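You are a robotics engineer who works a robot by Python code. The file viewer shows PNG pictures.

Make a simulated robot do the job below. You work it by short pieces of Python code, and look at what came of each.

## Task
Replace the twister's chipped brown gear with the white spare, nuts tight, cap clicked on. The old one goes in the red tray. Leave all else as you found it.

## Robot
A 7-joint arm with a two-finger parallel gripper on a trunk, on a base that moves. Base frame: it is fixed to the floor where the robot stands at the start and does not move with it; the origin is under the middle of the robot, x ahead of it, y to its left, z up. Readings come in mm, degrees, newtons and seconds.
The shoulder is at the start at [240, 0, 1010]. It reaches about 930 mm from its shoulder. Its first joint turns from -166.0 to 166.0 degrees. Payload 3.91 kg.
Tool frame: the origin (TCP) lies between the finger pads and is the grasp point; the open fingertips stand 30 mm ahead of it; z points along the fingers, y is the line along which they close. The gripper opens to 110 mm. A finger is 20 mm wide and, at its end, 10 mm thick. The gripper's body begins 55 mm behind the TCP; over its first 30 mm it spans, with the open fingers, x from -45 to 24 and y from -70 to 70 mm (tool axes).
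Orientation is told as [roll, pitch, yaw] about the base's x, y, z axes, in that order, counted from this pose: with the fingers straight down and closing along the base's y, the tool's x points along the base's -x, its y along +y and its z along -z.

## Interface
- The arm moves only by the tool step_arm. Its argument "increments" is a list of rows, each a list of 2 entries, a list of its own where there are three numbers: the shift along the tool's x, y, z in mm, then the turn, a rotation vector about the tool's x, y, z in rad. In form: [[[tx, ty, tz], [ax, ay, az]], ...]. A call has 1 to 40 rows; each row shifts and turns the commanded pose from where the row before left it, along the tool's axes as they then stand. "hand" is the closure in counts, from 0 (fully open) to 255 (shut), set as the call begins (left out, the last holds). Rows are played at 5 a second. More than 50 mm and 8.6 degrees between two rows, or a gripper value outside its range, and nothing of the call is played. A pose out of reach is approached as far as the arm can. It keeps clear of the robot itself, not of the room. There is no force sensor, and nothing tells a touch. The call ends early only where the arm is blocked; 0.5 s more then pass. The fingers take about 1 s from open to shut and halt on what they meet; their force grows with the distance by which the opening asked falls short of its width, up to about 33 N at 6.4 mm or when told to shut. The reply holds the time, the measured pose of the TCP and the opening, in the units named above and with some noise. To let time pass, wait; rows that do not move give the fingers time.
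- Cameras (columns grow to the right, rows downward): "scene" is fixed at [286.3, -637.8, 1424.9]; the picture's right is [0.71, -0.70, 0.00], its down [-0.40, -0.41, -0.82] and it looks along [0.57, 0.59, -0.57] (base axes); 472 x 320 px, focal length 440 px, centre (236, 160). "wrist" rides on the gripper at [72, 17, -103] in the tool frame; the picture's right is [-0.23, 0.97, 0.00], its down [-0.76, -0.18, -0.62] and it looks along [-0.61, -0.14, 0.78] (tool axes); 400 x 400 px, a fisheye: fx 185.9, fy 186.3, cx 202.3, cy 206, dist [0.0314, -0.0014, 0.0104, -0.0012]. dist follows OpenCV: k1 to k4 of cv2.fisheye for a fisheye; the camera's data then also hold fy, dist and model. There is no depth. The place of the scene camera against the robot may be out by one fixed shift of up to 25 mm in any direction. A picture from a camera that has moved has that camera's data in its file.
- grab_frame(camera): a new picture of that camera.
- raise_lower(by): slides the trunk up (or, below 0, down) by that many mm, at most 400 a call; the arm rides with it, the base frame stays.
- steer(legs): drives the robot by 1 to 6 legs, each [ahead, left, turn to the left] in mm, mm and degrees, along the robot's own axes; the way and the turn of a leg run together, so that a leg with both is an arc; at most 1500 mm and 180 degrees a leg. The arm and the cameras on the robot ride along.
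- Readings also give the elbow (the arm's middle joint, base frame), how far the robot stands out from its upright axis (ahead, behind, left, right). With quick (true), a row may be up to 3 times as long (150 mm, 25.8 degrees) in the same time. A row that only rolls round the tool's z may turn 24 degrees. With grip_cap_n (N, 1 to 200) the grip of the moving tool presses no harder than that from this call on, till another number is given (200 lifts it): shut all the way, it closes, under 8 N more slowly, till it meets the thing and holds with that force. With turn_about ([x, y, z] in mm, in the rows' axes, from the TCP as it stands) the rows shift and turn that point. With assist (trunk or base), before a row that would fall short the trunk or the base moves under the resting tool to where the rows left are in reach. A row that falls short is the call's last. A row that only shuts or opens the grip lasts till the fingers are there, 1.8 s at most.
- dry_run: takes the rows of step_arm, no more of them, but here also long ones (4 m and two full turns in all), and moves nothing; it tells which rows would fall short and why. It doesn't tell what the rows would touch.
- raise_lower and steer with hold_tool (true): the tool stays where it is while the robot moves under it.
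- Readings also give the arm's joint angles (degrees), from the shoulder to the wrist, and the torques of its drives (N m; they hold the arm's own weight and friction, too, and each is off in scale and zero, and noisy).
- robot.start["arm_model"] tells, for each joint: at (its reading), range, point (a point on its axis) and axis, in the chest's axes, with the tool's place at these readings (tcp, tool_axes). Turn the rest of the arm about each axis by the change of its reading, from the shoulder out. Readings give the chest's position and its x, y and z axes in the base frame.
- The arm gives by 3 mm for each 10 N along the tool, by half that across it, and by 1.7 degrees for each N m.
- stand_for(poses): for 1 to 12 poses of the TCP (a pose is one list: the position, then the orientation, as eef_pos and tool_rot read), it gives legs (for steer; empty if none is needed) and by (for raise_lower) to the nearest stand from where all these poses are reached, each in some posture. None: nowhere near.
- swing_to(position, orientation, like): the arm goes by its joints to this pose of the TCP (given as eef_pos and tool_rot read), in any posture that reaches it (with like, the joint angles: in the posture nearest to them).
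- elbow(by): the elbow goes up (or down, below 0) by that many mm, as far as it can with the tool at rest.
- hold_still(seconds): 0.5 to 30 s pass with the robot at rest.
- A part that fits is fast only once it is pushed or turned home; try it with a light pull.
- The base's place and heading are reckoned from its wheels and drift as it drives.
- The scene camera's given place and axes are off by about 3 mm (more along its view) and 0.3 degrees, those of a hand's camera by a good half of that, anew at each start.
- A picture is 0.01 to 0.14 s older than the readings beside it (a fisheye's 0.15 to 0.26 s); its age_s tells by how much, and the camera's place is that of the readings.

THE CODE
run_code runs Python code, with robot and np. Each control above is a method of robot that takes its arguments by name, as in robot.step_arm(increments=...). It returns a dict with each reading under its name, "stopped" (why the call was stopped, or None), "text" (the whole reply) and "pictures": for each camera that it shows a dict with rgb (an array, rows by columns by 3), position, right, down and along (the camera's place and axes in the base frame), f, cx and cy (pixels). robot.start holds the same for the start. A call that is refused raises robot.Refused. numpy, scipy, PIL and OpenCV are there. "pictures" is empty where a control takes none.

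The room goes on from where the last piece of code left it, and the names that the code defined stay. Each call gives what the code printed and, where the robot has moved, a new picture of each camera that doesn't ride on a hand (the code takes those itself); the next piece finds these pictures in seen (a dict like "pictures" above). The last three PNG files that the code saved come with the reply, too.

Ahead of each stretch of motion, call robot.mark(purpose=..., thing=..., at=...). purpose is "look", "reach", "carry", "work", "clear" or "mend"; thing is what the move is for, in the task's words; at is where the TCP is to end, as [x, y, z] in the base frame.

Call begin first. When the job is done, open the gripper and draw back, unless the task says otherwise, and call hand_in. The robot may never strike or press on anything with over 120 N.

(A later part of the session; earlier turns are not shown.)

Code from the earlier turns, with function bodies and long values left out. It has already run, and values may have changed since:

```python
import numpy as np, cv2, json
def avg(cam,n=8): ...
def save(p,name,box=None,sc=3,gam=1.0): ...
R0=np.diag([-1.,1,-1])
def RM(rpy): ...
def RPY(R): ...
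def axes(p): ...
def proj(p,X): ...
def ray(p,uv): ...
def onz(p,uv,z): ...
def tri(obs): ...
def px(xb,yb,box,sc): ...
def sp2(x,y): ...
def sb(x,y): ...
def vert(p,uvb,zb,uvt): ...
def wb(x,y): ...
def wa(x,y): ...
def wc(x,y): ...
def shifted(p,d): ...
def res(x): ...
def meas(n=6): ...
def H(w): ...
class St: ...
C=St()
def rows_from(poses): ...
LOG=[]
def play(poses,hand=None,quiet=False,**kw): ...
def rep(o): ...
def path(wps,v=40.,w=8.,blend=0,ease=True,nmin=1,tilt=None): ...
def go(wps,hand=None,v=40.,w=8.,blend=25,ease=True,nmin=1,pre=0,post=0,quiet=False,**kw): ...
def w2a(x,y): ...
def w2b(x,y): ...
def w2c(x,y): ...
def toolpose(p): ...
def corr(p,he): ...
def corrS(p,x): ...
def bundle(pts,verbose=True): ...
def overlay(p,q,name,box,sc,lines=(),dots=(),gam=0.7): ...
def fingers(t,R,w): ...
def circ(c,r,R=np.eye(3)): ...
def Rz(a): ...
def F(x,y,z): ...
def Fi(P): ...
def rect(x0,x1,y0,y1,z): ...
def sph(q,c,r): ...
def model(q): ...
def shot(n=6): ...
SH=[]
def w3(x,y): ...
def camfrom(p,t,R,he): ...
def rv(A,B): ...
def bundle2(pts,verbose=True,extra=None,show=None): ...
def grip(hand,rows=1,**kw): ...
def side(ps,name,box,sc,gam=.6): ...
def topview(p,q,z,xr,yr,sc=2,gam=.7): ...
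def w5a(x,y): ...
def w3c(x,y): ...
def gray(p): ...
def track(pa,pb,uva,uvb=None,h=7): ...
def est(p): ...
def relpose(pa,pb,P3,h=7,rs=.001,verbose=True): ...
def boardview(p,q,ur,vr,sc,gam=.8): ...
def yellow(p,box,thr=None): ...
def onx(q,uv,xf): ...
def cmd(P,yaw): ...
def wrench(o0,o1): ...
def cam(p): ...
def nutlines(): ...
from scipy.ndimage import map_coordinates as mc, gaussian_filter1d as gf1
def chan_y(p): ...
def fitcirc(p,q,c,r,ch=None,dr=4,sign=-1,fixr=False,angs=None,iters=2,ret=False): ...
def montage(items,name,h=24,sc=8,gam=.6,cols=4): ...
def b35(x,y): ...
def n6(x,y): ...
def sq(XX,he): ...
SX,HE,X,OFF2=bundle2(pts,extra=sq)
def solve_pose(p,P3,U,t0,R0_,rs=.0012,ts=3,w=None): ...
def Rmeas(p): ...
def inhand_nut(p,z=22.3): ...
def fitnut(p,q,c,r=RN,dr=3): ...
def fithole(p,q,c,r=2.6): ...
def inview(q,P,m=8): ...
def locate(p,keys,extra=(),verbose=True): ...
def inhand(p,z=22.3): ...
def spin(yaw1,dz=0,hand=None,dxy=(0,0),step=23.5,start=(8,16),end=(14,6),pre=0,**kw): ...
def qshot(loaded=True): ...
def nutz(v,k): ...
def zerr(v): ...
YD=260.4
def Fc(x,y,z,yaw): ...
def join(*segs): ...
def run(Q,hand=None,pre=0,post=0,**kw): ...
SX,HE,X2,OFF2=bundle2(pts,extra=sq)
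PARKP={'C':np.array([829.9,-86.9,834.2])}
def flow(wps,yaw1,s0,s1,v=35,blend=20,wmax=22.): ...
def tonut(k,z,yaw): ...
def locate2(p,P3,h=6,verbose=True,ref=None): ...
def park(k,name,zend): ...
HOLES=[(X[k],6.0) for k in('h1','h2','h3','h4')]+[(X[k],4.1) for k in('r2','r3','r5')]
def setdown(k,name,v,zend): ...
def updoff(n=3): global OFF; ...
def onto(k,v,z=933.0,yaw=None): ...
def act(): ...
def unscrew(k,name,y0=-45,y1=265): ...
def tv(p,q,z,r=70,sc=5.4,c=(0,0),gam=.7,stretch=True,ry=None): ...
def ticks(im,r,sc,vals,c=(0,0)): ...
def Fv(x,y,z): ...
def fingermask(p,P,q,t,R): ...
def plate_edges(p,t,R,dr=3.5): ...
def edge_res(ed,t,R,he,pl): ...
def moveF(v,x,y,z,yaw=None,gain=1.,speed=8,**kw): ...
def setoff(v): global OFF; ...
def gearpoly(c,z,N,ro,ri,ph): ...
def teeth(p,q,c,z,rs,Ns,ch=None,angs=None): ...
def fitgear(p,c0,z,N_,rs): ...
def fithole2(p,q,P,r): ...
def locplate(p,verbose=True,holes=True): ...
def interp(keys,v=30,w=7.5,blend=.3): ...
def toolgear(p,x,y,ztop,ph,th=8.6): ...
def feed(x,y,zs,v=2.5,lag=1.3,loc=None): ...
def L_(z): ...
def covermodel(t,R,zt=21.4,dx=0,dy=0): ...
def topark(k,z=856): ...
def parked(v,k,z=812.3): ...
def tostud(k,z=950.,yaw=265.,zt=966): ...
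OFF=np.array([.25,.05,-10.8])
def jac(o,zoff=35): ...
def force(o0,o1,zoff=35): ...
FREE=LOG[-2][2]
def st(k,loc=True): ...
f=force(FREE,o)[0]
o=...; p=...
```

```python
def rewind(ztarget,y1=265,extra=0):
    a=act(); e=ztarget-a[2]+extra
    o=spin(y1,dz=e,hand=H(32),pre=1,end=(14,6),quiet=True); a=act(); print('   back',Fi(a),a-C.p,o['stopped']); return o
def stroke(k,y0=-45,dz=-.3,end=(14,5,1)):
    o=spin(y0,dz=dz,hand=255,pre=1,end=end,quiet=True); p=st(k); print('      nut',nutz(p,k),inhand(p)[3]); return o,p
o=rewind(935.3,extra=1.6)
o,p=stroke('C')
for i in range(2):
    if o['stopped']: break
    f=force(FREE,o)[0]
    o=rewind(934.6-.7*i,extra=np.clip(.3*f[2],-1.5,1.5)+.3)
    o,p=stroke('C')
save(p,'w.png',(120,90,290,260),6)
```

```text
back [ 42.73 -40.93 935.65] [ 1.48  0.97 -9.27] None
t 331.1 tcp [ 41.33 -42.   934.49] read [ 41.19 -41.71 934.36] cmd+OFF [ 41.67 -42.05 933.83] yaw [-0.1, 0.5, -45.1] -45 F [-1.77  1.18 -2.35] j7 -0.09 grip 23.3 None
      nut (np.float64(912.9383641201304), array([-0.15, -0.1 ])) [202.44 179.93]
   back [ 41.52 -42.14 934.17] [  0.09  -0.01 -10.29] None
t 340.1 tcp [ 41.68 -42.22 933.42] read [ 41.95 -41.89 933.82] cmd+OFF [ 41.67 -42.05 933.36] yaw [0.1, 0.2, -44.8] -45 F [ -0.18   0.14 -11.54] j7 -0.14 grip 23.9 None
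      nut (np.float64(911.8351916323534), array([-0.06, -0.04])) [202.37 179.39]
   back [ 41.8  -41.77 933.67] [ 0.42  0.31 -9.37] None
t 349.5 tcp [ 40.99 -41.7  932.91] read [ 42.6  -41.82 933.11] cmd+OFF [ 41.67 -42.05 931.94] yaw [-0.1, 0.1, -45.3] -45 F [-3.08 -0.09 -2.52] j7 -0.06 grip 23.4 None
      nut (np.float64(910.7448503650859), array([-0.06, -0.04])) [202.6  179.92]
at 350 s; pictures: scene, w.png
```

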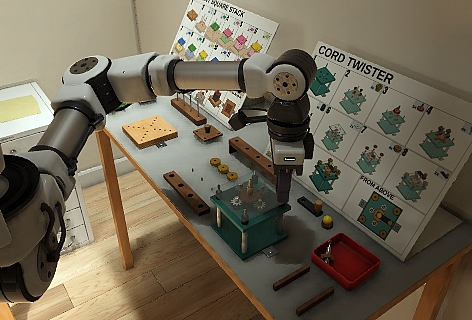

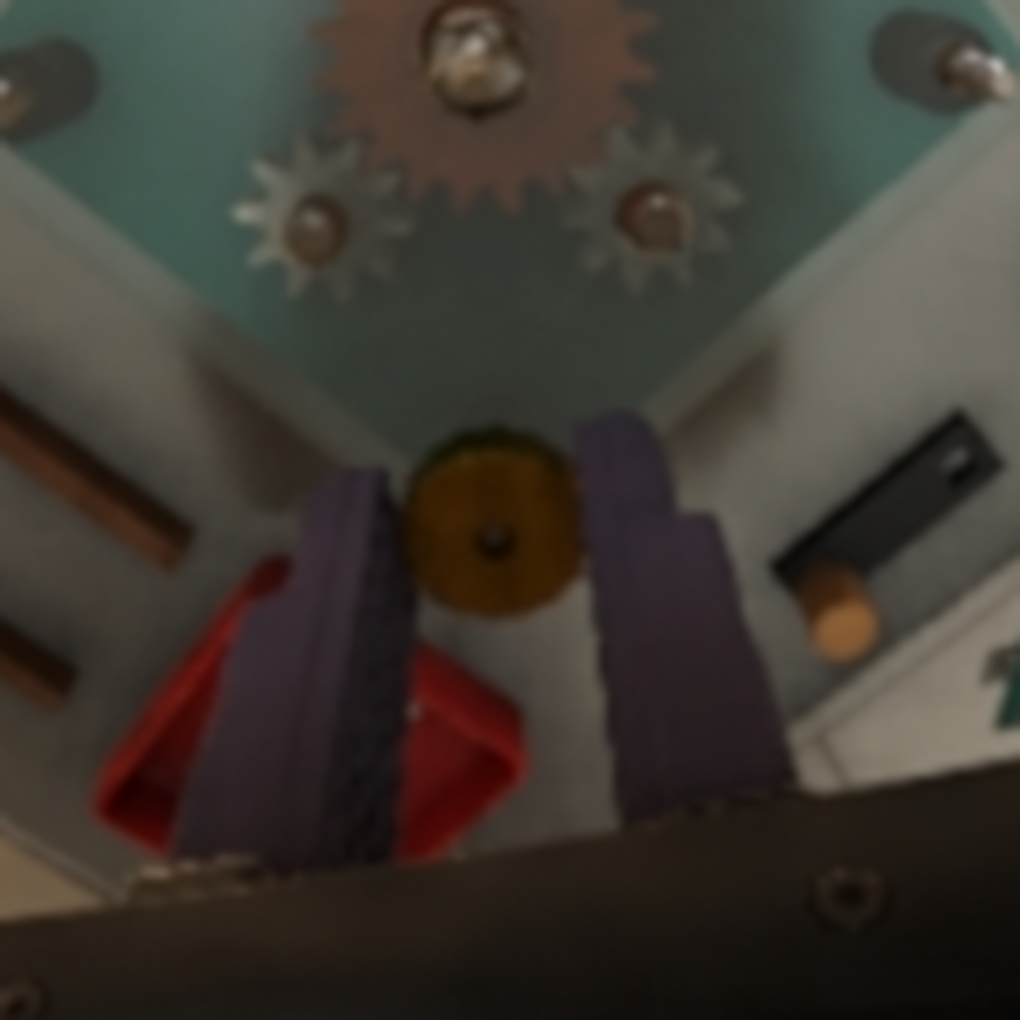

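```python
o=rewind(932.9,extra=-.4)
o=spin(265-110,dz=-.25,hand=255,pre=1,end=(14,6),quiet=True); print(C.yaw,o['tool_rot'],o['joint torques'],o['grip_width'])
PS=[]
for i in range(7):
    o=go([(C.p[0],C.p[1],C.p[2]-.05,C.yaw-28)],w=8,ease=False,quiet=True)
    print(round(C.yaw,1),'yaw lag',round((o['tool_rot'][2]-C.yaw+180)%360-180,1),o['joint torques'],o['grip_width'],o['stopped'],o['time_s'])
    PS.append(avg('wrist',2))
    if abs(o['joint torques'][6]+.07)>.2 or o['stopped']: break
p=st('C'); print(nutz(p,'C'))
save(p,'w.png',(120,90,290,260),6)
```

```text
back [ 41.8  -42.96 934.17] [ 0.22 -0.87 -7.96] None
155 [0.1, -0.1, 154.9] [1.16, 16.15, -7.97, -1.86, 0.25, -0.66, 0.0] 23.2
127.0 yaw lag -0.2 [1.43, 15.84, -8.44, -2.09, 0.36, -0.72, -0.13] 23.2 None 357.6
99.0 yaw lag 0.0 [1.43, 15.72, -8.31, -2.2, 0.45, -0.63, -0.04] 23.2 None 358.7
71.0 yaw lag -0.1 [1.42, 15.52, -8.31, -1.64, 0.58, -0.78, -0.01] 23.2 None 360.0
43.0 yaw lag 0.6 [1.54, 15.15, -8.19, -0.42, -0.38, -0.22, 0.18] 23.2 None 361.1
t 361.1 tcp [ 42.53 -42.35 933.8 ] read [ 42.45 -41.3  933.98] cmd+OFF [ 41.67 -42.05 930.87] yaw [0.2, -0.4, 43.6] 43.0 F [ 1.9   2.6  -0.67] j7 0.18 grip 23.2 None
(np.float64(910.6141945941772), array([ 0.19, -0.29]))
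at 361 s; pictures: scene, w.png
```

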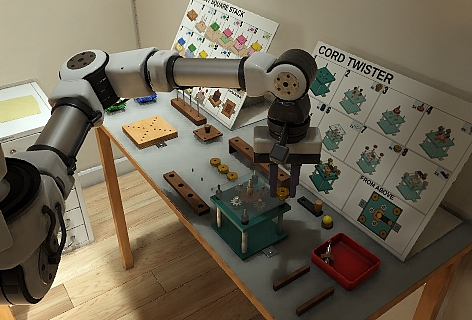

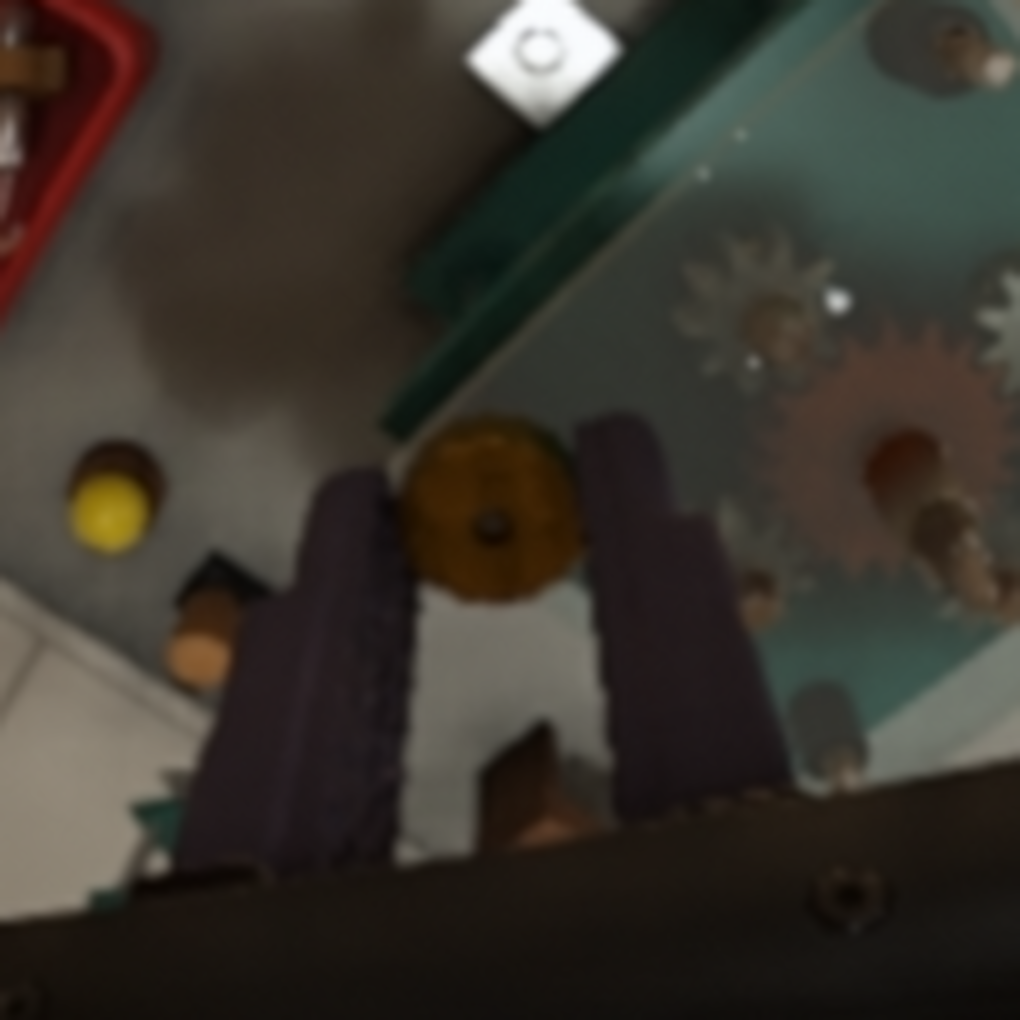

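```python
PS=[p]
for i in range(2):
    o=go([(C.p[0],C.p[1],C.p[2],C.yaw-15)],w=5,ease=False,quiet=True)
    print(round(C.yaw,1),'yaw lag',round((o['tool_rot'][2]-C.yaw+180)%360-180,1),o['joint torques'],o['grip_width'],o['stopped'],o['time_s'])
    PS.append(avg('wrist',5))
    if o['joint torques'][6]>.7 or o['stopped']: break
side(PS,'w.png',(177,152,227,202),11,.6)
```

```text
28.0 yaw lag 0.6 [0.58, 14.89, -6.83, -0.64, 0.04, -0.07, 0.32] 23.3 None 362.2
13.0 yaw lag 0.7 [0.96, 14.99, -7.7, -1.15, -0.08, -0.07, 0.19] 23.5 None 363.3
at 363 s; pictures: scene, w.png
```

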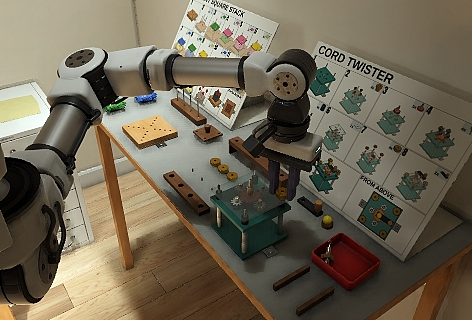

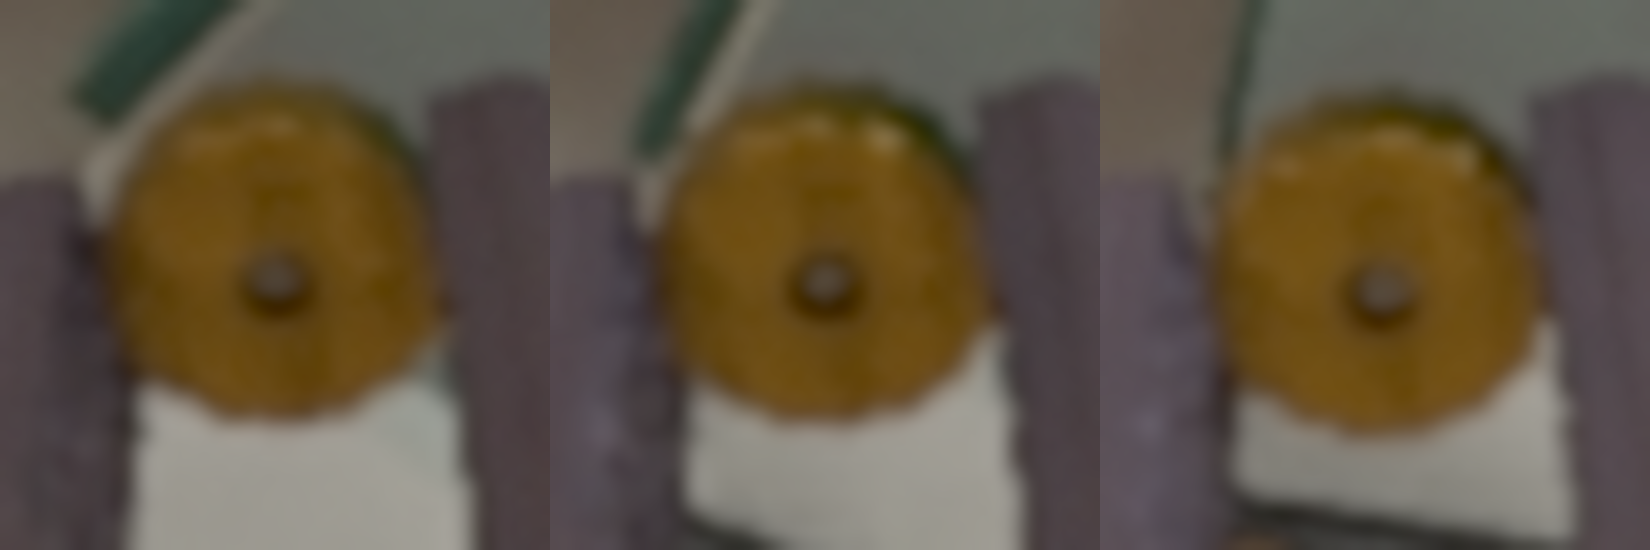

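```python
import matplotlib; matplotlib.use('Agg'); import matplotlib.pyplot as plt
def outline(p,z=23.0):
    q=camfrom(p,np.zeros(3),R0,HE); c,r,inl=fithole(p,q,[0,0,-z])
    A=np.radians(np.arange(-70,70.1,1.)); U=np.c_[np.cos(A),np.sin(A),0*A]
    rs=np.arange(9.5,15,.02); P=c+U[:,None,:]*rs[None,:,None]; uv=proj(q,P.reshape(-1,3))-.5
    g=np.asarray(p['rgb'],np.float32)@[.3,.59,.11]
    prof=mc(g,[uv[:,1],uv[:,0]],order=3,mode='nearest').reshape(len(A),-1)
    lo=prof[:,:30].mean(1); hi=prof[:,-30:].mean(1)
    e=rs[-1]-((prof-lo[:,None])/(hi-lo)[:,None]).clip(0,1).sum(1)*.02
    return np.degrees(A),e,hi-lo
fig,ax=plt.subplots(figsize=(12,6))
p4=avg('wrist',12)
for i,pp in enumerate(PS+[p4]):
    a,e,cst=outline(pp); m=cst>35; ax.plot(a[m],e[m]+.4*i,'.-',label=str(i))
ax.legend(); ax.grid(); fig.savefig('o.png'); plt.close(fig)
print([l[2]['grip_width'] for l in LOG[-12:]])
```

```text
Traceback (most recent call last):
  File "code102", line 1, in <module>
    import matplotlib; matplotlib.use('Agg'); import matplotlib.pyplot as plt
    ^^^^^^^^^^^^^^^^^
ModuleNotFoundError: No module named 'matplotlib'
at 363 s; pictures: none, as the robot has not moved
```

```python
from PIL import Image
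def unwrap(p,z=23.0,r0=8,r1=15):
    q=camfrom(p,np.zeros(3),R0,HE); c,r,inl=fithole(p,q,[0,0,-z])
    A=np.radians(np.arange(-180,180,.25)); U=np.c_[np.cos(A),np.sin(A),0*A]
    rs=np.arange(r0,r1,.04); P=c+U[None,:,:]*rs[:,None,None]; uv=proj(q,P.reshape(-1,3))-.5
    im=np.stack([mc(np.asarray(p['rgb'],np.float32)[...,k],[uv[:,1],uv[:,0]],order=3,mode='nearest').reshape(len(rs),-1) for k in range(3)],-1)
    return im
p4=avg('wrist',12)
ims=[unwrap(pp) for pp in PS+[p4]]
im=np.vstack(ims); im=(255*(im.clip(0,255)/160)**.6).clip(0,255).astype(np.uint8)
Image.fromarray(im).save('o.png')
print([l[2]['grip_width'] for l in LOG[-16:]])
```

```text
[23.5, 23.5, 31.8, 23.3, 32.4, 23.9, 31.8, 23.4, 31.8, 23.2, 23.2, 23.2, 23.2, 23.2, 23.3, 23.5]
at 363 s; pictures: o.png
```

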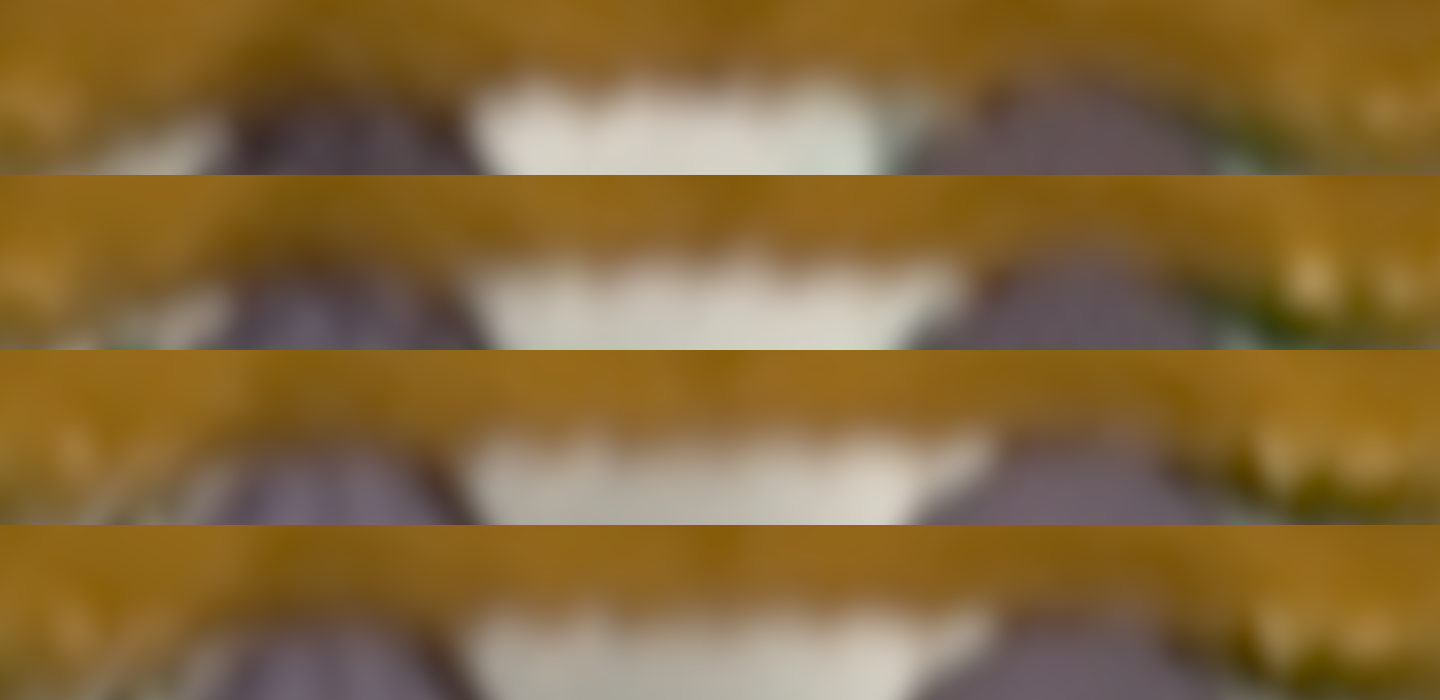

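```python
def outline(p,z=23.0,a0=-52,a1=48):
    q=camfrom(p,np.zeros(3),R0,HE); c,r,inl=fithole(p,q,[0,0,-z])
    A=np.radians(np.arange(a0,a1,1.)); U=np.c_[np.cos(A),np.sin(A),0*A]
    rs=np.arange(10,14.2,.02); P=c+U[:,None,:]*rs[None,:,None]; uv=proj(q,P.reshape(-1,3))-.5
    g=np.asarray(p['rgb'],np.float32)@[.3,.59,.11]
    prof=mc(g,[uv[:,1],uv[:,0]],order=3,mode='nearest').reshape(len(A),-1)
    lo=gf1(prof[:,:20].mean(1),6); hi=gf1(prof[:,-20:].mean(1),3)
    e=rs[-1]-((prof-lo[:,None])/(hi-lo)[:,None]).clip(0,1).sum(1)*.02
    return A,e
for pp in PS+[p4]:
    A,e=outline(pp); out=[]
    for n in (12,14,16,18,20,24):
        M=np.c_[np.cos(n*A),np.sin(n*A),np.ones_like(A),A,A*A]; x=np.linalg.lstsq(M,e,rcond=None)[0]
        out.append((n,round(float(np.hypot(*x[:2])),2),round(float(np.degrees(np.arctan2(x[1],x[0]))/n),1)))
    print(out)
# parked nut in the glare for the knurl count
vv=[s for s in SH if abs(s['cp'][2]-865.7)<.2][-1]
c=parked(vv,'A')[0]; A=np.radians(np.arange(0,360,1.)); U=np.c_[np.cos(A),np.sin(A),0*A]; rs=np.arange(10,15,.02)
uv=proj(vv['q'],(c+U[:,None,:]*rs[None,:,None]).reshape(-1,3))-.5
prof=mc(np.asarray(vv['rgb'],np.float32)@[.3,.59,.11],[uv[:,1],uv[:,0]],order=3).reshape(360,-1)
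print(np.round(np.abs(np.fft.rfft(prof[:,100:170].mean(1)))[8:30]/180,1))
```

```text
[(12, 0.09, 2.3), (14, 0.09, -10.7), (16, 0.17, -9.1), (18, 0.06, -6.9), (20, 0.07, 1.3), (24, 0.05, -5.5)]
[(12, 0.05, -2.6), (14, 0.09, -4.5), (16, 0.14, -5.8), (18, 0.1, -5.4), (20, 0.02, 1.0), (24, 0.01, -6.4)]
[(12, 0.02, 9.4), (14, 0.12, 2.6), (16, 0.14, 1.2), (18, 0.06, -0.7), (20, 0.06, -6.9), (24, 0.03, 3.9)]
[(12, 0.03, 8.7), (14, 0.12, 2.8), (16, 0.14, 1.4), (18, 0.05, -0.4), (20, 0.05, -6.6), (24, 0.02, 3.6)]
[ 1.5  0.7  0.6  1.1  1.9  1.6  2.   3.6 13.2  1.7  1.8  0.5  0.3  0.9  1.2  1.4  1.1  0.3  0.8  0.5  0.4  0.9]
at 363 s; pictures: none, as the robot has not moved
```

```python
def kphase(p):
    A,e=outline(p); n=16
    M=np.c_[np.cos(n*A),np.sin(n*A),np.ones_like(A),A,A*A]; x=np.linalg.lstsq(M,e,rcond=None)[0]
    return round(float(np.hypot(*x[:2])),2),round(float(np.degrees(np.arctan2(x[1],x[0]))/n),1)
PS=[p4]
for i in range(2):
    o=go([(C.p[0],C.p[1],C.p[2],C.yaw-15)],w=5,ease=False,quiet=True)
    pp=avg('wrist',8); PS.append(pp)
    print(round(C.yaw,1),'yaw lag',round((o['tool_rot'][2]-C.yaw+180)%360-180,1),o['joint torques'],o['grip_width'],o['stopped'],o['time_s'],kphase(pp),inhand(pp)[0])
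    if o['joint torques'][6]>.8 or o['stopped']: break
im=np.vstack([unwrap(pp) for pp in PS]); im=(255*(im.clip(0,255)/160)**.6).clip(0,255).astype(np.uint8)
Image.fromarray(im).save('o.png')
```

```text
-2.0 yaw lag 0.3 [0.62, 15.5, -7.79, -0.98, 0.04, -0.08, 0.24] 23.2 None 364.5 (0.16, -2.2) [ 0.69  0.27 22.3 ]
-17.0 yaw lag 0.5 [1.63, 15.43, -7.92, -0.52, -0.12, -0.47, 0.22] 24.2 None 365.5 (0.22, 10.0) [ 0.47  0.31 22.3 ]
at 366 s; pictures: scene, o.png
```

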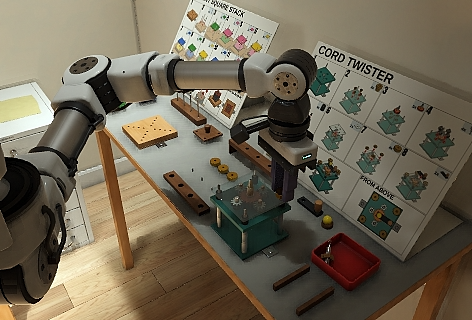

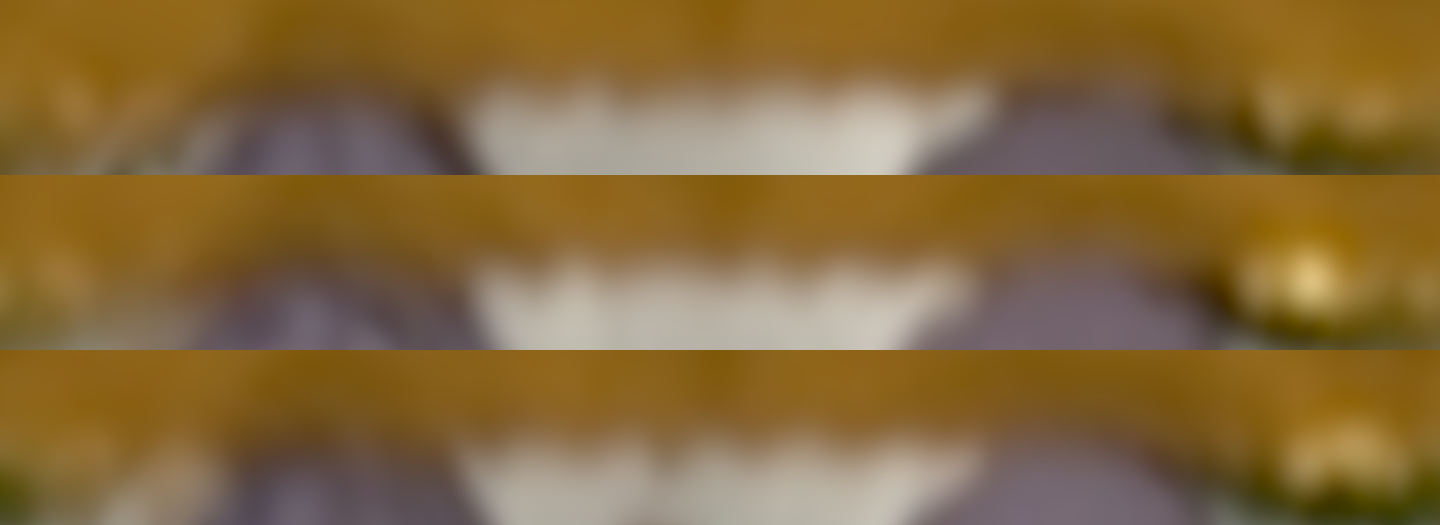

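```python
def leave_to_park(k_from,k,z=856):
    global OFF
    robot.mark(purpose='clear',thing='nut',at=list(np.r_[X[k_from][:2],945]))
    o=go([(C.p[0],C.p[1],C.p[2]+.3,C.yaw)],hand=H(38),ease=False,post=1,quiet=True)
    a=act(); OFF=np.r_[.2,.1,a[2]-C.p[2]]; print('OFF',OFF,a-C.p,o['grip_width'])
    robot.mark(purpose='reach',thing='nut',at=list(np.r_[PARKP[k][:2],833.5]))
    P=np.array(cmd(np.r_[PARKP[k][:2],z],0)[:3]); zt=972-OFF[2]
    Q=flow([(C.p[0],C.p[1],zt),(P[0],P[1],zt),P],YD,22,45,wmax=20)
    o=run(Q,post=2,quick=True)
    v=qshot(False); locate2(v,HOLES); print(k,parked(v,k),PARKP[k]); return v
v=leave_to_park('C','A')
overlay(v,v['q'],'w.png',(120,60,290,230),6,lines=[circ(parked(v,k)[0],12.2) for k in 'AB'])
```

```text
OFF [ 0.2   0.1  -8.14] [ 1.03 -1.13 -8.14] 38.0
t 371.0 pos [843.1, -18.3, 856.3] rot [0.2, -0.1, -99.7] err [ 1.68 -0.79 -7.84] [-0.13 -0.18 -0.1 ] grip 38.0 
   q [-65.0, 105.6, 96.7, 96.7, 75.0, 81.7, -110.1] tq [0.4, 18.34, -7.67, -2.24, 0.0, -0.02, -0.09] chest z 1010.5
located [842.16 -18.07 855.44] [  0.04  -0.07 -99.69] -cmd [ 0.75 -0.56 -8.7 ] -read [-0.03 -0.88 -0.58] 4 res [-0.23  0.1   0.31 -0.09  0.    0.02 -0.   -0.04]
A (array([841.74, -17.13, 812.3 ]), np.float64(2.5348151423434193), np.int64(15)) [841.62 -17.41 833.99]
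at 371 s; pictures: scene, w.png
```

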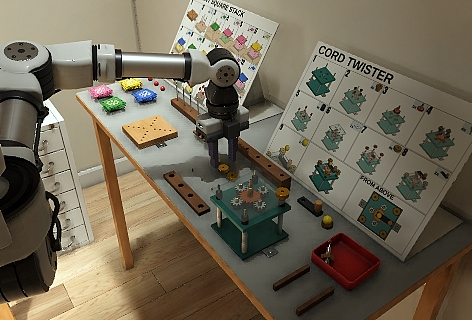

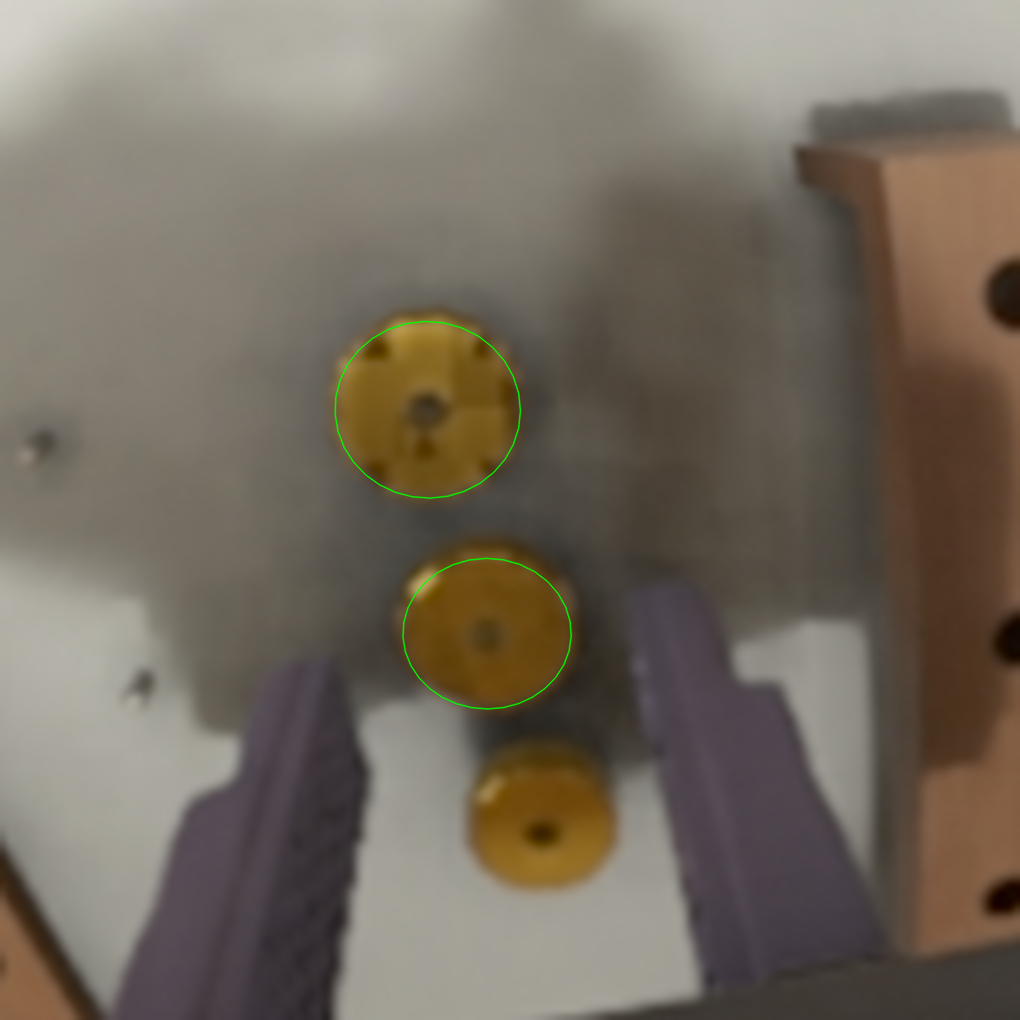

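```python
def pick(P):
    o=go([cmd([P[0],P[1],833.7],YD)],v=10,post=1,quiet=True)
    o=grip(255,rows=2,quiet=True)
    v=qshot(); locate2(v,HOLES); print(inhand(v),o['grip_width']); return v,o
OFF=np.array([.5,-.2,-8.5])
v,o=pick([841.8,-17.1])
if 22.5<o['grip_width']<25:
    v=tostud('A'); FREE=LOG[-1][2]
save(v,'w.png',(120,90,290,260),6)
```

```text
located [841.73 -16.52 833.74] [  0.03  -0.1  -99.71] -cmd [ 0.43  0.38 -8.46] -read [-0.23 -0.3  -0.82] 3 res [-0.2  -0.03  0.36  0.   -0.03  0.01]
(array([-1.85,  1.66, 22.3 ]), np.float64(3.28), np.int64(10), array([204.61, 180.38])) 23.2
t 375.7 pos [705.8, -150.6, 951.3] rot [0.0, -0.1, -95.2] err [-0.33 -0.37 -7.2 ] [-0.1   0.01 -0.2 ] grip 23.2 
   q [-70.1, 110.7, 76.0, 124.4, 65.1, 89.2, -141.7] tq [0.51, 13.52, -6.54, -2.96, 0.17, -0.16, -0.11] chest z 1010.4
plate: tcp in F [-42.61  41.75 950.79] rpy [ -0.02  -0.08 -85.08] -cmd [-0.14 -0.37 -7.71] -read [ 0.91  0.64 -0.34] {'x0': (22, 0.1), 'x1': (37, 0.11)} holes [-0.02 -0.42 -0.01 -0.01 -0.15  0.41]
stud [-42.    42.03 910.39] inhand (array([-0.94, -0.21, 22.3 ]), np.float64(2.58), np.int64(22), array([202.02, 179.87]))
at 376 s; pictures: scene, w.png
```

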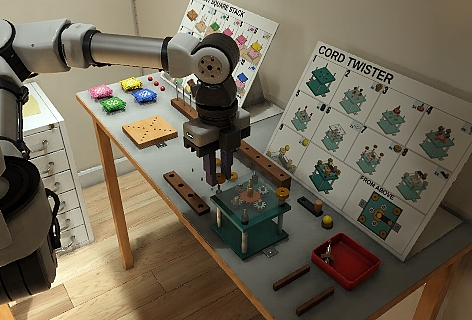

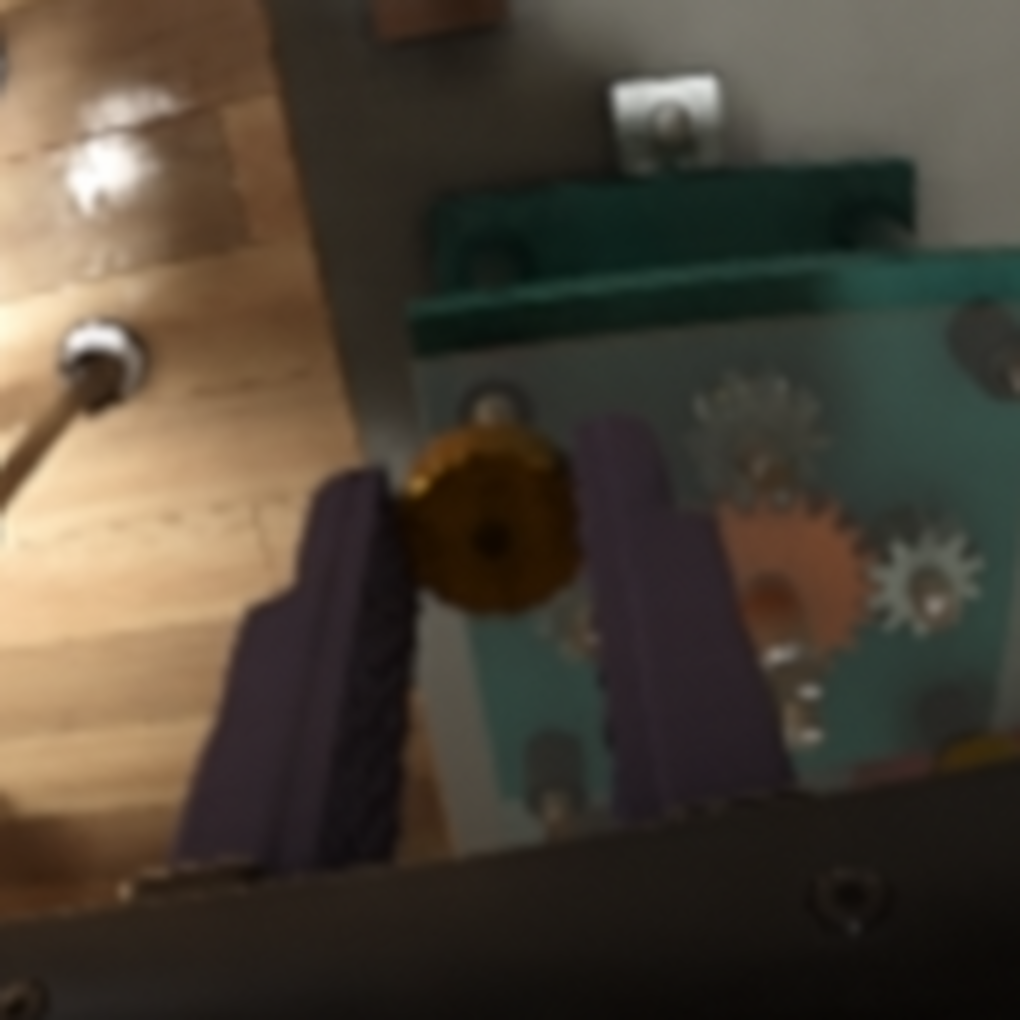

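```python
def seat(k,v,zin=21.7):
    ih=inhand(v,zin)[0]; e=C.R@np.r_[ih[:2],0]; P=X[k][:2]-e[:2]; print('aim',Fi(np.r_[P,0]))
    o=go([cmd(np.r_[P,947.],C.yaw),cmd(np.r_[P,941.],C.yaw)],v=3,blend=1,post=1,quiet=True); p=st(k); f=force(FREE,o)[0]
    if f[2]>3.5: print('caught'); return p,False
    d=np.clip(.12*f[:2],-.5,.5); d=F(d[0],d[1],0)[:2]-F(0,0,0)[:2]
    o=go([cmd(np.r_[P+d,934.3],C.yaw)],v=2.5,post=1,quiet=True); p=st(k); print(nutz(p,k),inhand(p)[3])
    return p,True
OFF=np.array([.15,-.1,-8.1])
p,ok=seat('A',v)
save(p,'w.png',(120,90,290,260),6)
```

```text
aim [-41.93  42.64   0.  ]
t 377.0 tcp [-41.86  42.21 941.11] read [-42.13  41.7  940.48] cmd+OFF [-41.93  42.64 941.  ] yaw [0.0, 0.0, -95.2] -95.0 F [ 0.64 -0.24 -1.08] j7 -0.07 grip 23.2 None
t 378.3 tcp [-42.18  42.49 934.93] read [-42.41  41.84 935.03] cmd+OFF [-41.85  42.61 934.3 ] yaw [0.0, -0.1, -95.2] -95.0 F [ 0.57 -0.96 -0.46] j7 -0.04 grip 23.2 None
(np.float64(913.7428313968642), array([ 0.04, -0.01])) [202.37 179.95]
at 378 s; pictures: scene, w.png
```

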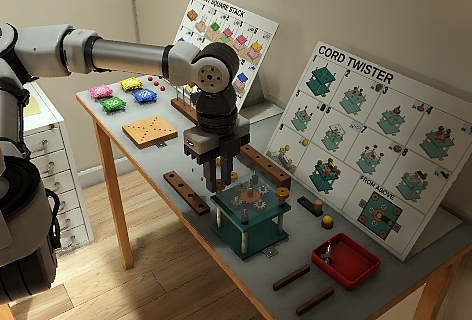

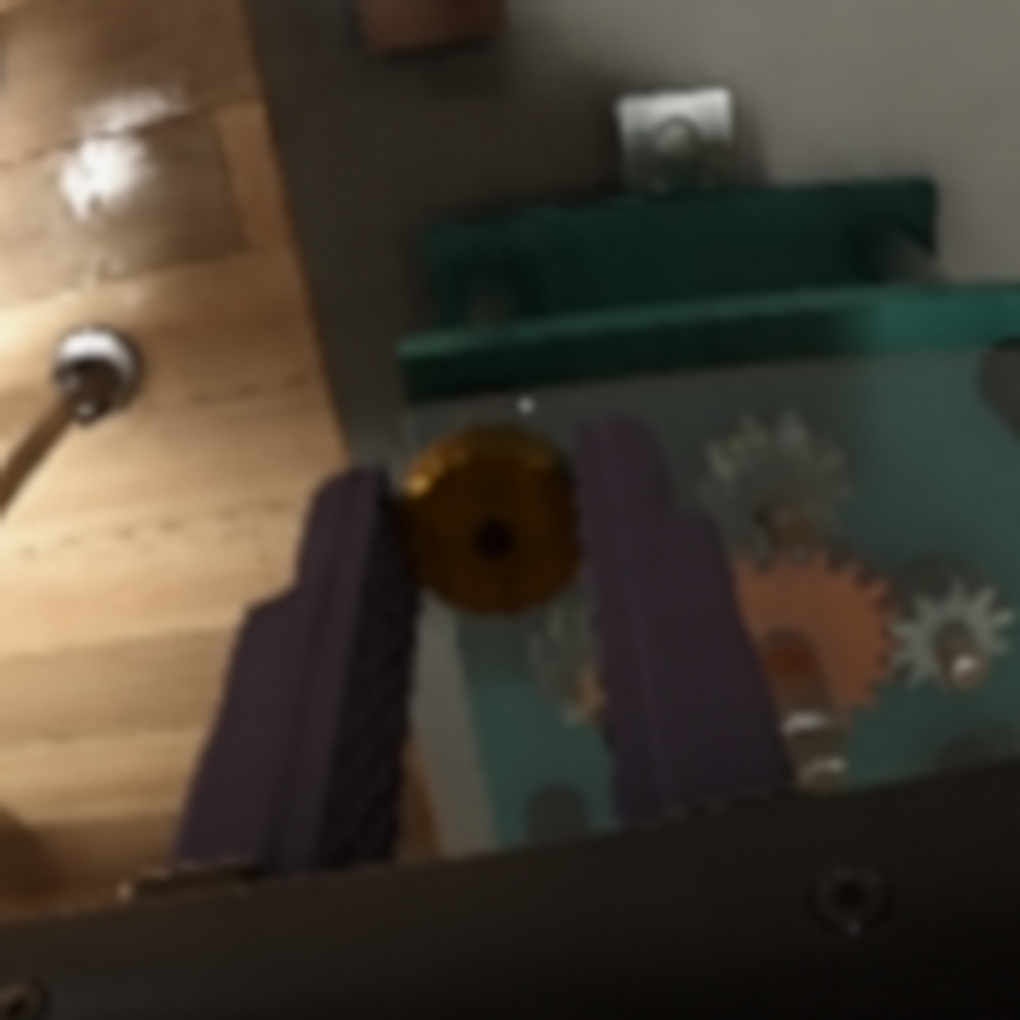

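```python
def first(k,y0=-45,press=1.5):
    robot.mark(purpose='work',thing='nut',at=list(np.r_[X[k][:2],932.8]))
    o=go([(C.p[0],C.p[1],C.p[2]-press,C.yaw)],v=2,ease=False,quiet=True); print('press',force(FREE,o)[0])
    d=X[k][:2]-(C.p+OFF)[:2]
    o=spin(y0,dz=-.6,dxy=d,end=(14,5,1),quiet=True); p=st(k); print('      nut',nutz(p,k),inhand(p)[3]); return o,p
o,p=first('A')
save(p,'w.png',(120,90,290,260),6)
```

```text
press [-1.73 -1.95  5.72]
t 382.3 tcp [-43.3   41.83 935.18] read [-41.8   42.17 934.76] cmd+OFF [-42.    42.03 932.2 ] yaw [-0.1, 0.2, -44.8] -45 F [-2.57 -1.36  4.4 ] j7 -0.02 grip 23.2 None
      nut (np.float64(913.1037079535239), array([-0.8 , -0.52])) [202.24 179.84]
at 382 s; pictures: scene, w.png
```

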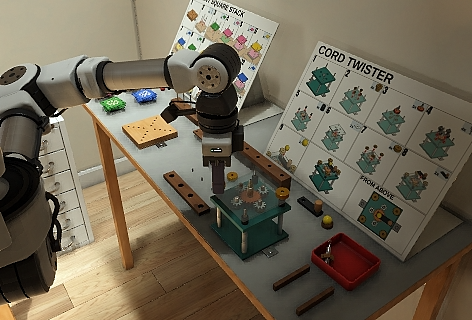

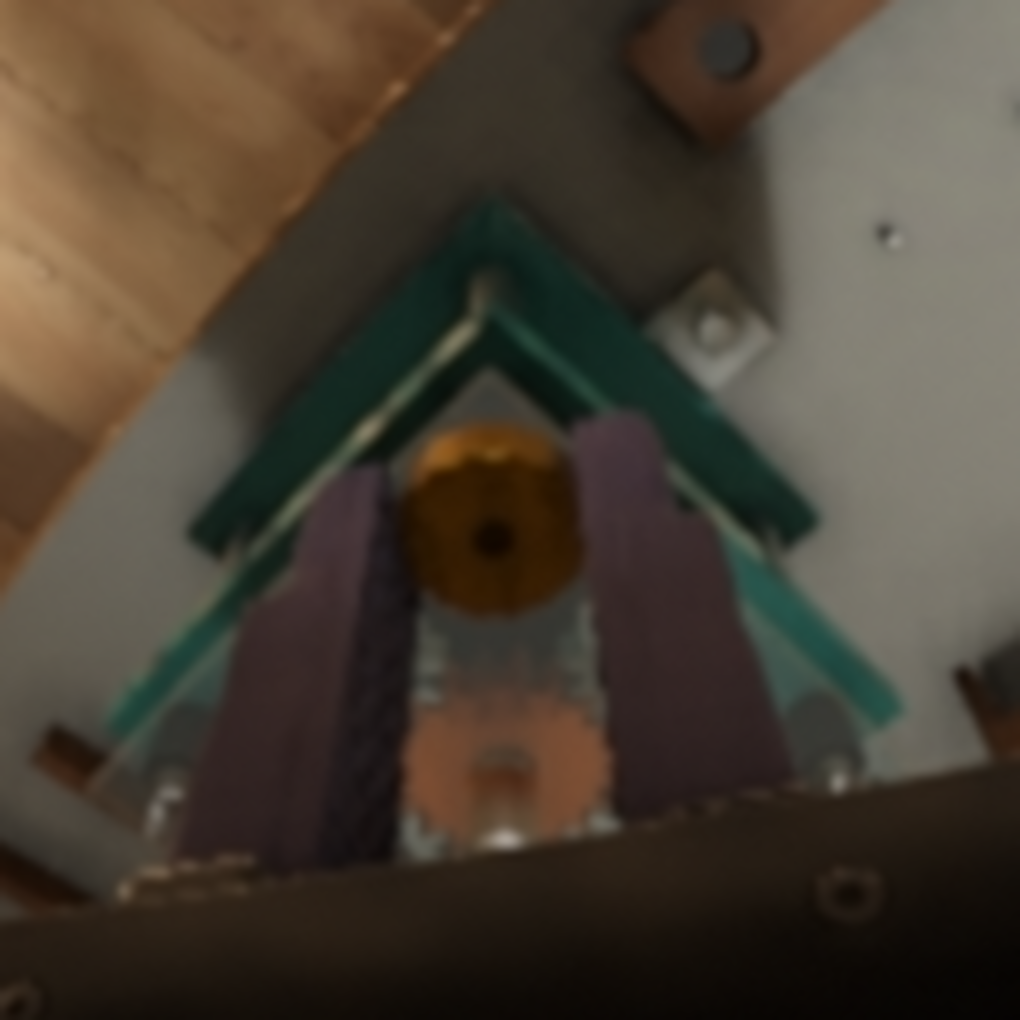

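```python
def rundown(k,o,y0=-45,y1=265,n=3):
    for i in range(n):
        f=force(FREE,o)[0]
        o=rewind(935.3-.69*i,y1=y1,extra=np.clip(.3*f[2],-2,2))
        if o['stopped']: break
        o,p=stroke(k,y0=y0,dz=-.69)
        if o['stopped']: break
    return o,p
o,p=rundown('A',o)
save(p,'w.png',(120,90,290,260),6)
```

```text
back [-41.76  42.23 934.63] [ 0.42  0.05 -7.53] None
t 391.1 tcp [-43.93  42.29 934.48] read [-41.57  41.24 934.08] cmd+OFF [-42.    42.03 933.37] yaw [-0.2, 0.2, -44.8] -45 F [-3.37 -0.07 -1.15] j7 -0.06 grip 23.5 None
      nut (np.float64(912.0473341031325), array([-0.77, -0.49])) [202.55 180.41]
   back [-41.78  43.74 933.53] [ 0.67  1.55 -8.13] None
t 399.8 tcp [-43.6   42.26 933.06] read [-43.45  42.18 932.68] cmd+OFF [-42.    42.03 932.87] yaw [-0.1, 0.2, -45.0] -45 F [-3.26 -0.23 -3.41] j7 -0.03 grip 24.0 None
      nut (np.float64(911.8584371480514), array([-0.61, -0.37])) [202.5  180.96]
   back [-41.6   42.36 934.44] [ 0.61  0.15 -6.75] None
t 408.4 tcp [-43.01  41.69 934.5 ] read [-43.08  41.12 933.59] cmd+OFF [-42.    42.03 932.4 ] yaw [-0.2, 0.2, -45.1] -45 F [-0.87 -2.4  -3.75] j7 -0.09 grip 23.4 None
      nut (np.float64(911.7956922930304), array([-0.59, -0.39])) [202.43 179.07]
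at 408 s; pictures: scene, w.png
```

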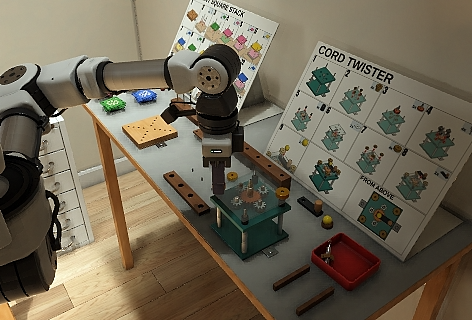

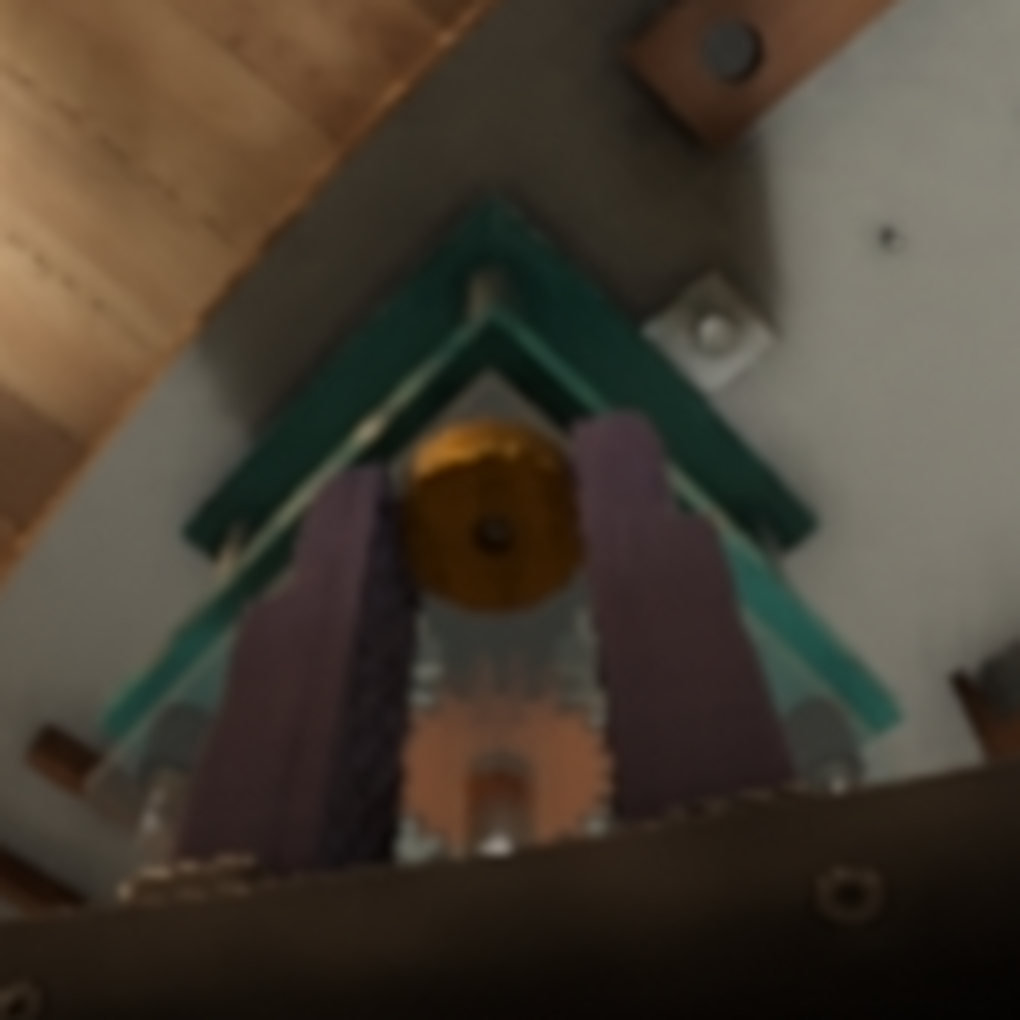

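```python
def outline(p,z=23.0,a0=-50,a1=46,w=(.3,.59,.11)):
    q=camfrom(p,np.zeros(3),R0,HE); c,r,inl=fithole(p,q,[0,0,-z])
    A=np.radians(np.arange(a0,a1,1.)); U=np.c_[np.cos(A),np.sin(A),0*A]
    rs=np.arange(10,14.2,.02); P=c+U[:,None,:]*rs[None,:,None]; uv=proj(q,P.reshape(-1,3))-.5
    g=np.asarray(p['rgb'],np.float32)@np.array(w)
    prof=mc(g,[uv[:,1],uv[:,0]],order=3,mode='nearest').reshape(len(A),-1)
    lo=gf1(prof[:,:20].mean(1),6); hi=gf1(prof[:,-20:].mean(1),3)
    e=rs[-1]-((prof-lo[:,None])/(hi-lo)[:,None]).clip(0,1).sum(1)*.02
    return A,e
def snug(n=2,step=15):
    global PS
    for i in range(n):
        o=go([(C.p[0],C.p[1],C.p[2],C.yaw-step)],w=5,ease=False,quiet=True); show(o)
        if o['joint torques'][6]>.8 or o['stopped']: break
    im=np.vstack([unwrap(pp) for pp in PS]); im=(255*(im.clip(0,255)/160)**.6).clip(0,255).astype(np.uint8); Image.fromarray(im).save('o.png')
    return o
def show(o):
    pp=avg('wrist',10); PS.append(pp)
    print(round(C.yaw,1),'yaw lag',round((o['tool_rot'][2]-C.yaw+180)%360-180,1),o['joint torques'],o['grip_width'],o['stopped'],o['time_s'],'knurl',kphase(pp),inhand(pp)[0])
def last(k,o,y1=265,turn=255):
    global PS
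    f=force(FREE,o)[0]
    o=rewind(932.7,y1=y1,extra=np.clip(.3*f[2],-2,2))
    o=spin(y1-turn,dz=-.5,hand=255,pre=1,end=(16,12,9,6,4,0),quiet=True); PS=[]; show(o)
    return o
o=last('A',o)
o=snug(2)
```

```text
back [-41.92  42.86 932.99] [ 0.37  0.7  -5.49] None
10 yaw lag 0.5 [-0.08, 13.55, -7.04, -1.1, -0.29, 0.47, 0.28] 23.7 None 416.9 knurl (0.17, -8.6) [ 1.17  0.11 22.3 ]
-5.0 yaw lag 0.2 [-0.32, 14.19, -6.11, -1.77, -0.19, 0.64, 0.04] 23.4 None 418.0 knurl (0.2, 4.9) [ 1.1   0.02 22.3 ]
-20.0 yaw lag 0.7 [-0.52, 14.43, -7.2, -2.47, 0.15, 0.64, 0.26] 23.7 None 419.2 knurl (0.19, -1.1) [ 0.68  0.14 22.3 ]
at 419 s; pictures: scene, o.png
```

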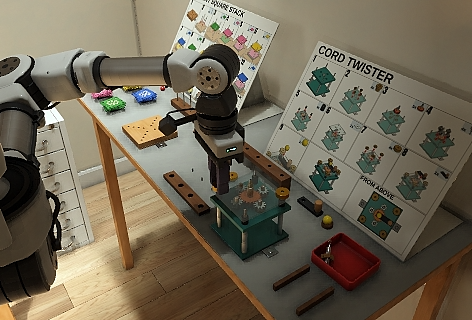

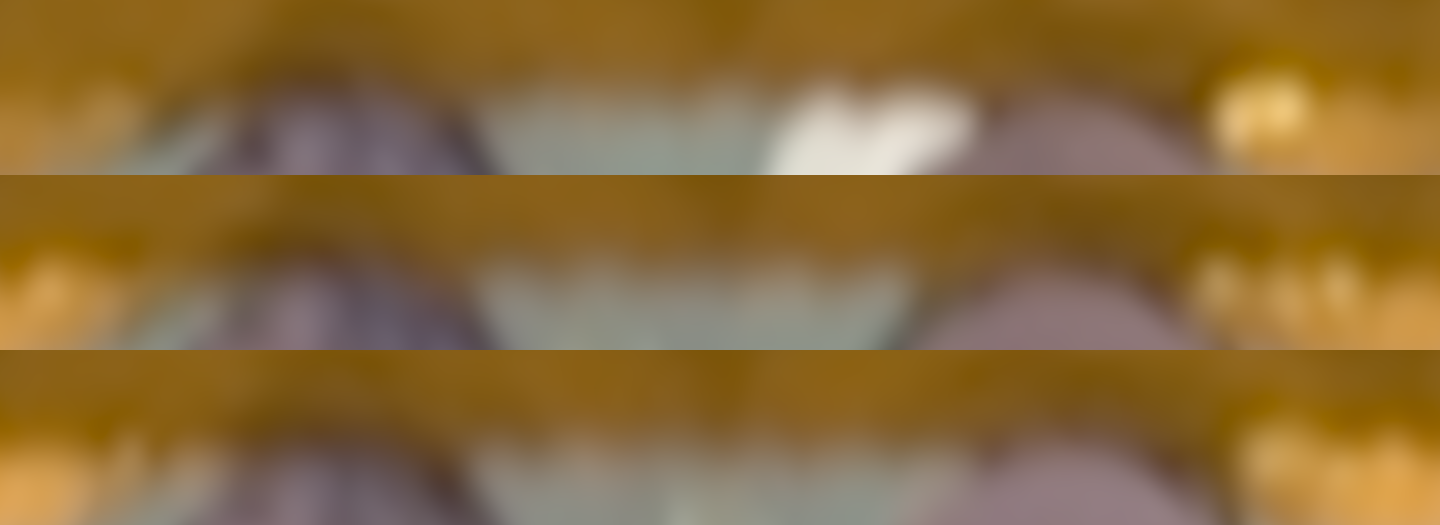

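```python
v=leave_to_park('A','D')
overlay(v,v['q'],'w.png',(120,60,290,230),6,lines=[circ(parked(v,k)[0],12.2) for k in 'DB'])
```

```text
OFF [ 0.2   0.1  -5.94] [ 0.8   1.45 -5.94] 37.7
t 424.4 pos [838.2, -53.0, 856.0] rot [-0.1, 0.0, -99.7] err [ 2.4   0.42 -5.94] [ 0.02  0.1  -0.1 ] grip 37.7 
   q [-63.0, 105.5, 96.0, 99.7, 75.5, 81.8, -115.3] tq [-0.17, 18.21, -8.01, -1.71, 0.05, -0.09, -0.04] chest z 1011.7
located [838.   -52.36 855.12] [ -0.11   0.01 -99.62] -cmd [ 2.19  1.06 -6.82] -read [-0.22  0.34 -1.27] 5 res [-0.32 -0.04  0.22  0.08  0.06  0.05  0.02  0.03 -0.05 -0.15]
D (array([835.93, -53.56, 812.3 ]), np.float64(2.2628149870356107), np.int64(17)) [836.   -53.32 834.68]
at 424 s; pictures: scene, w.png
```

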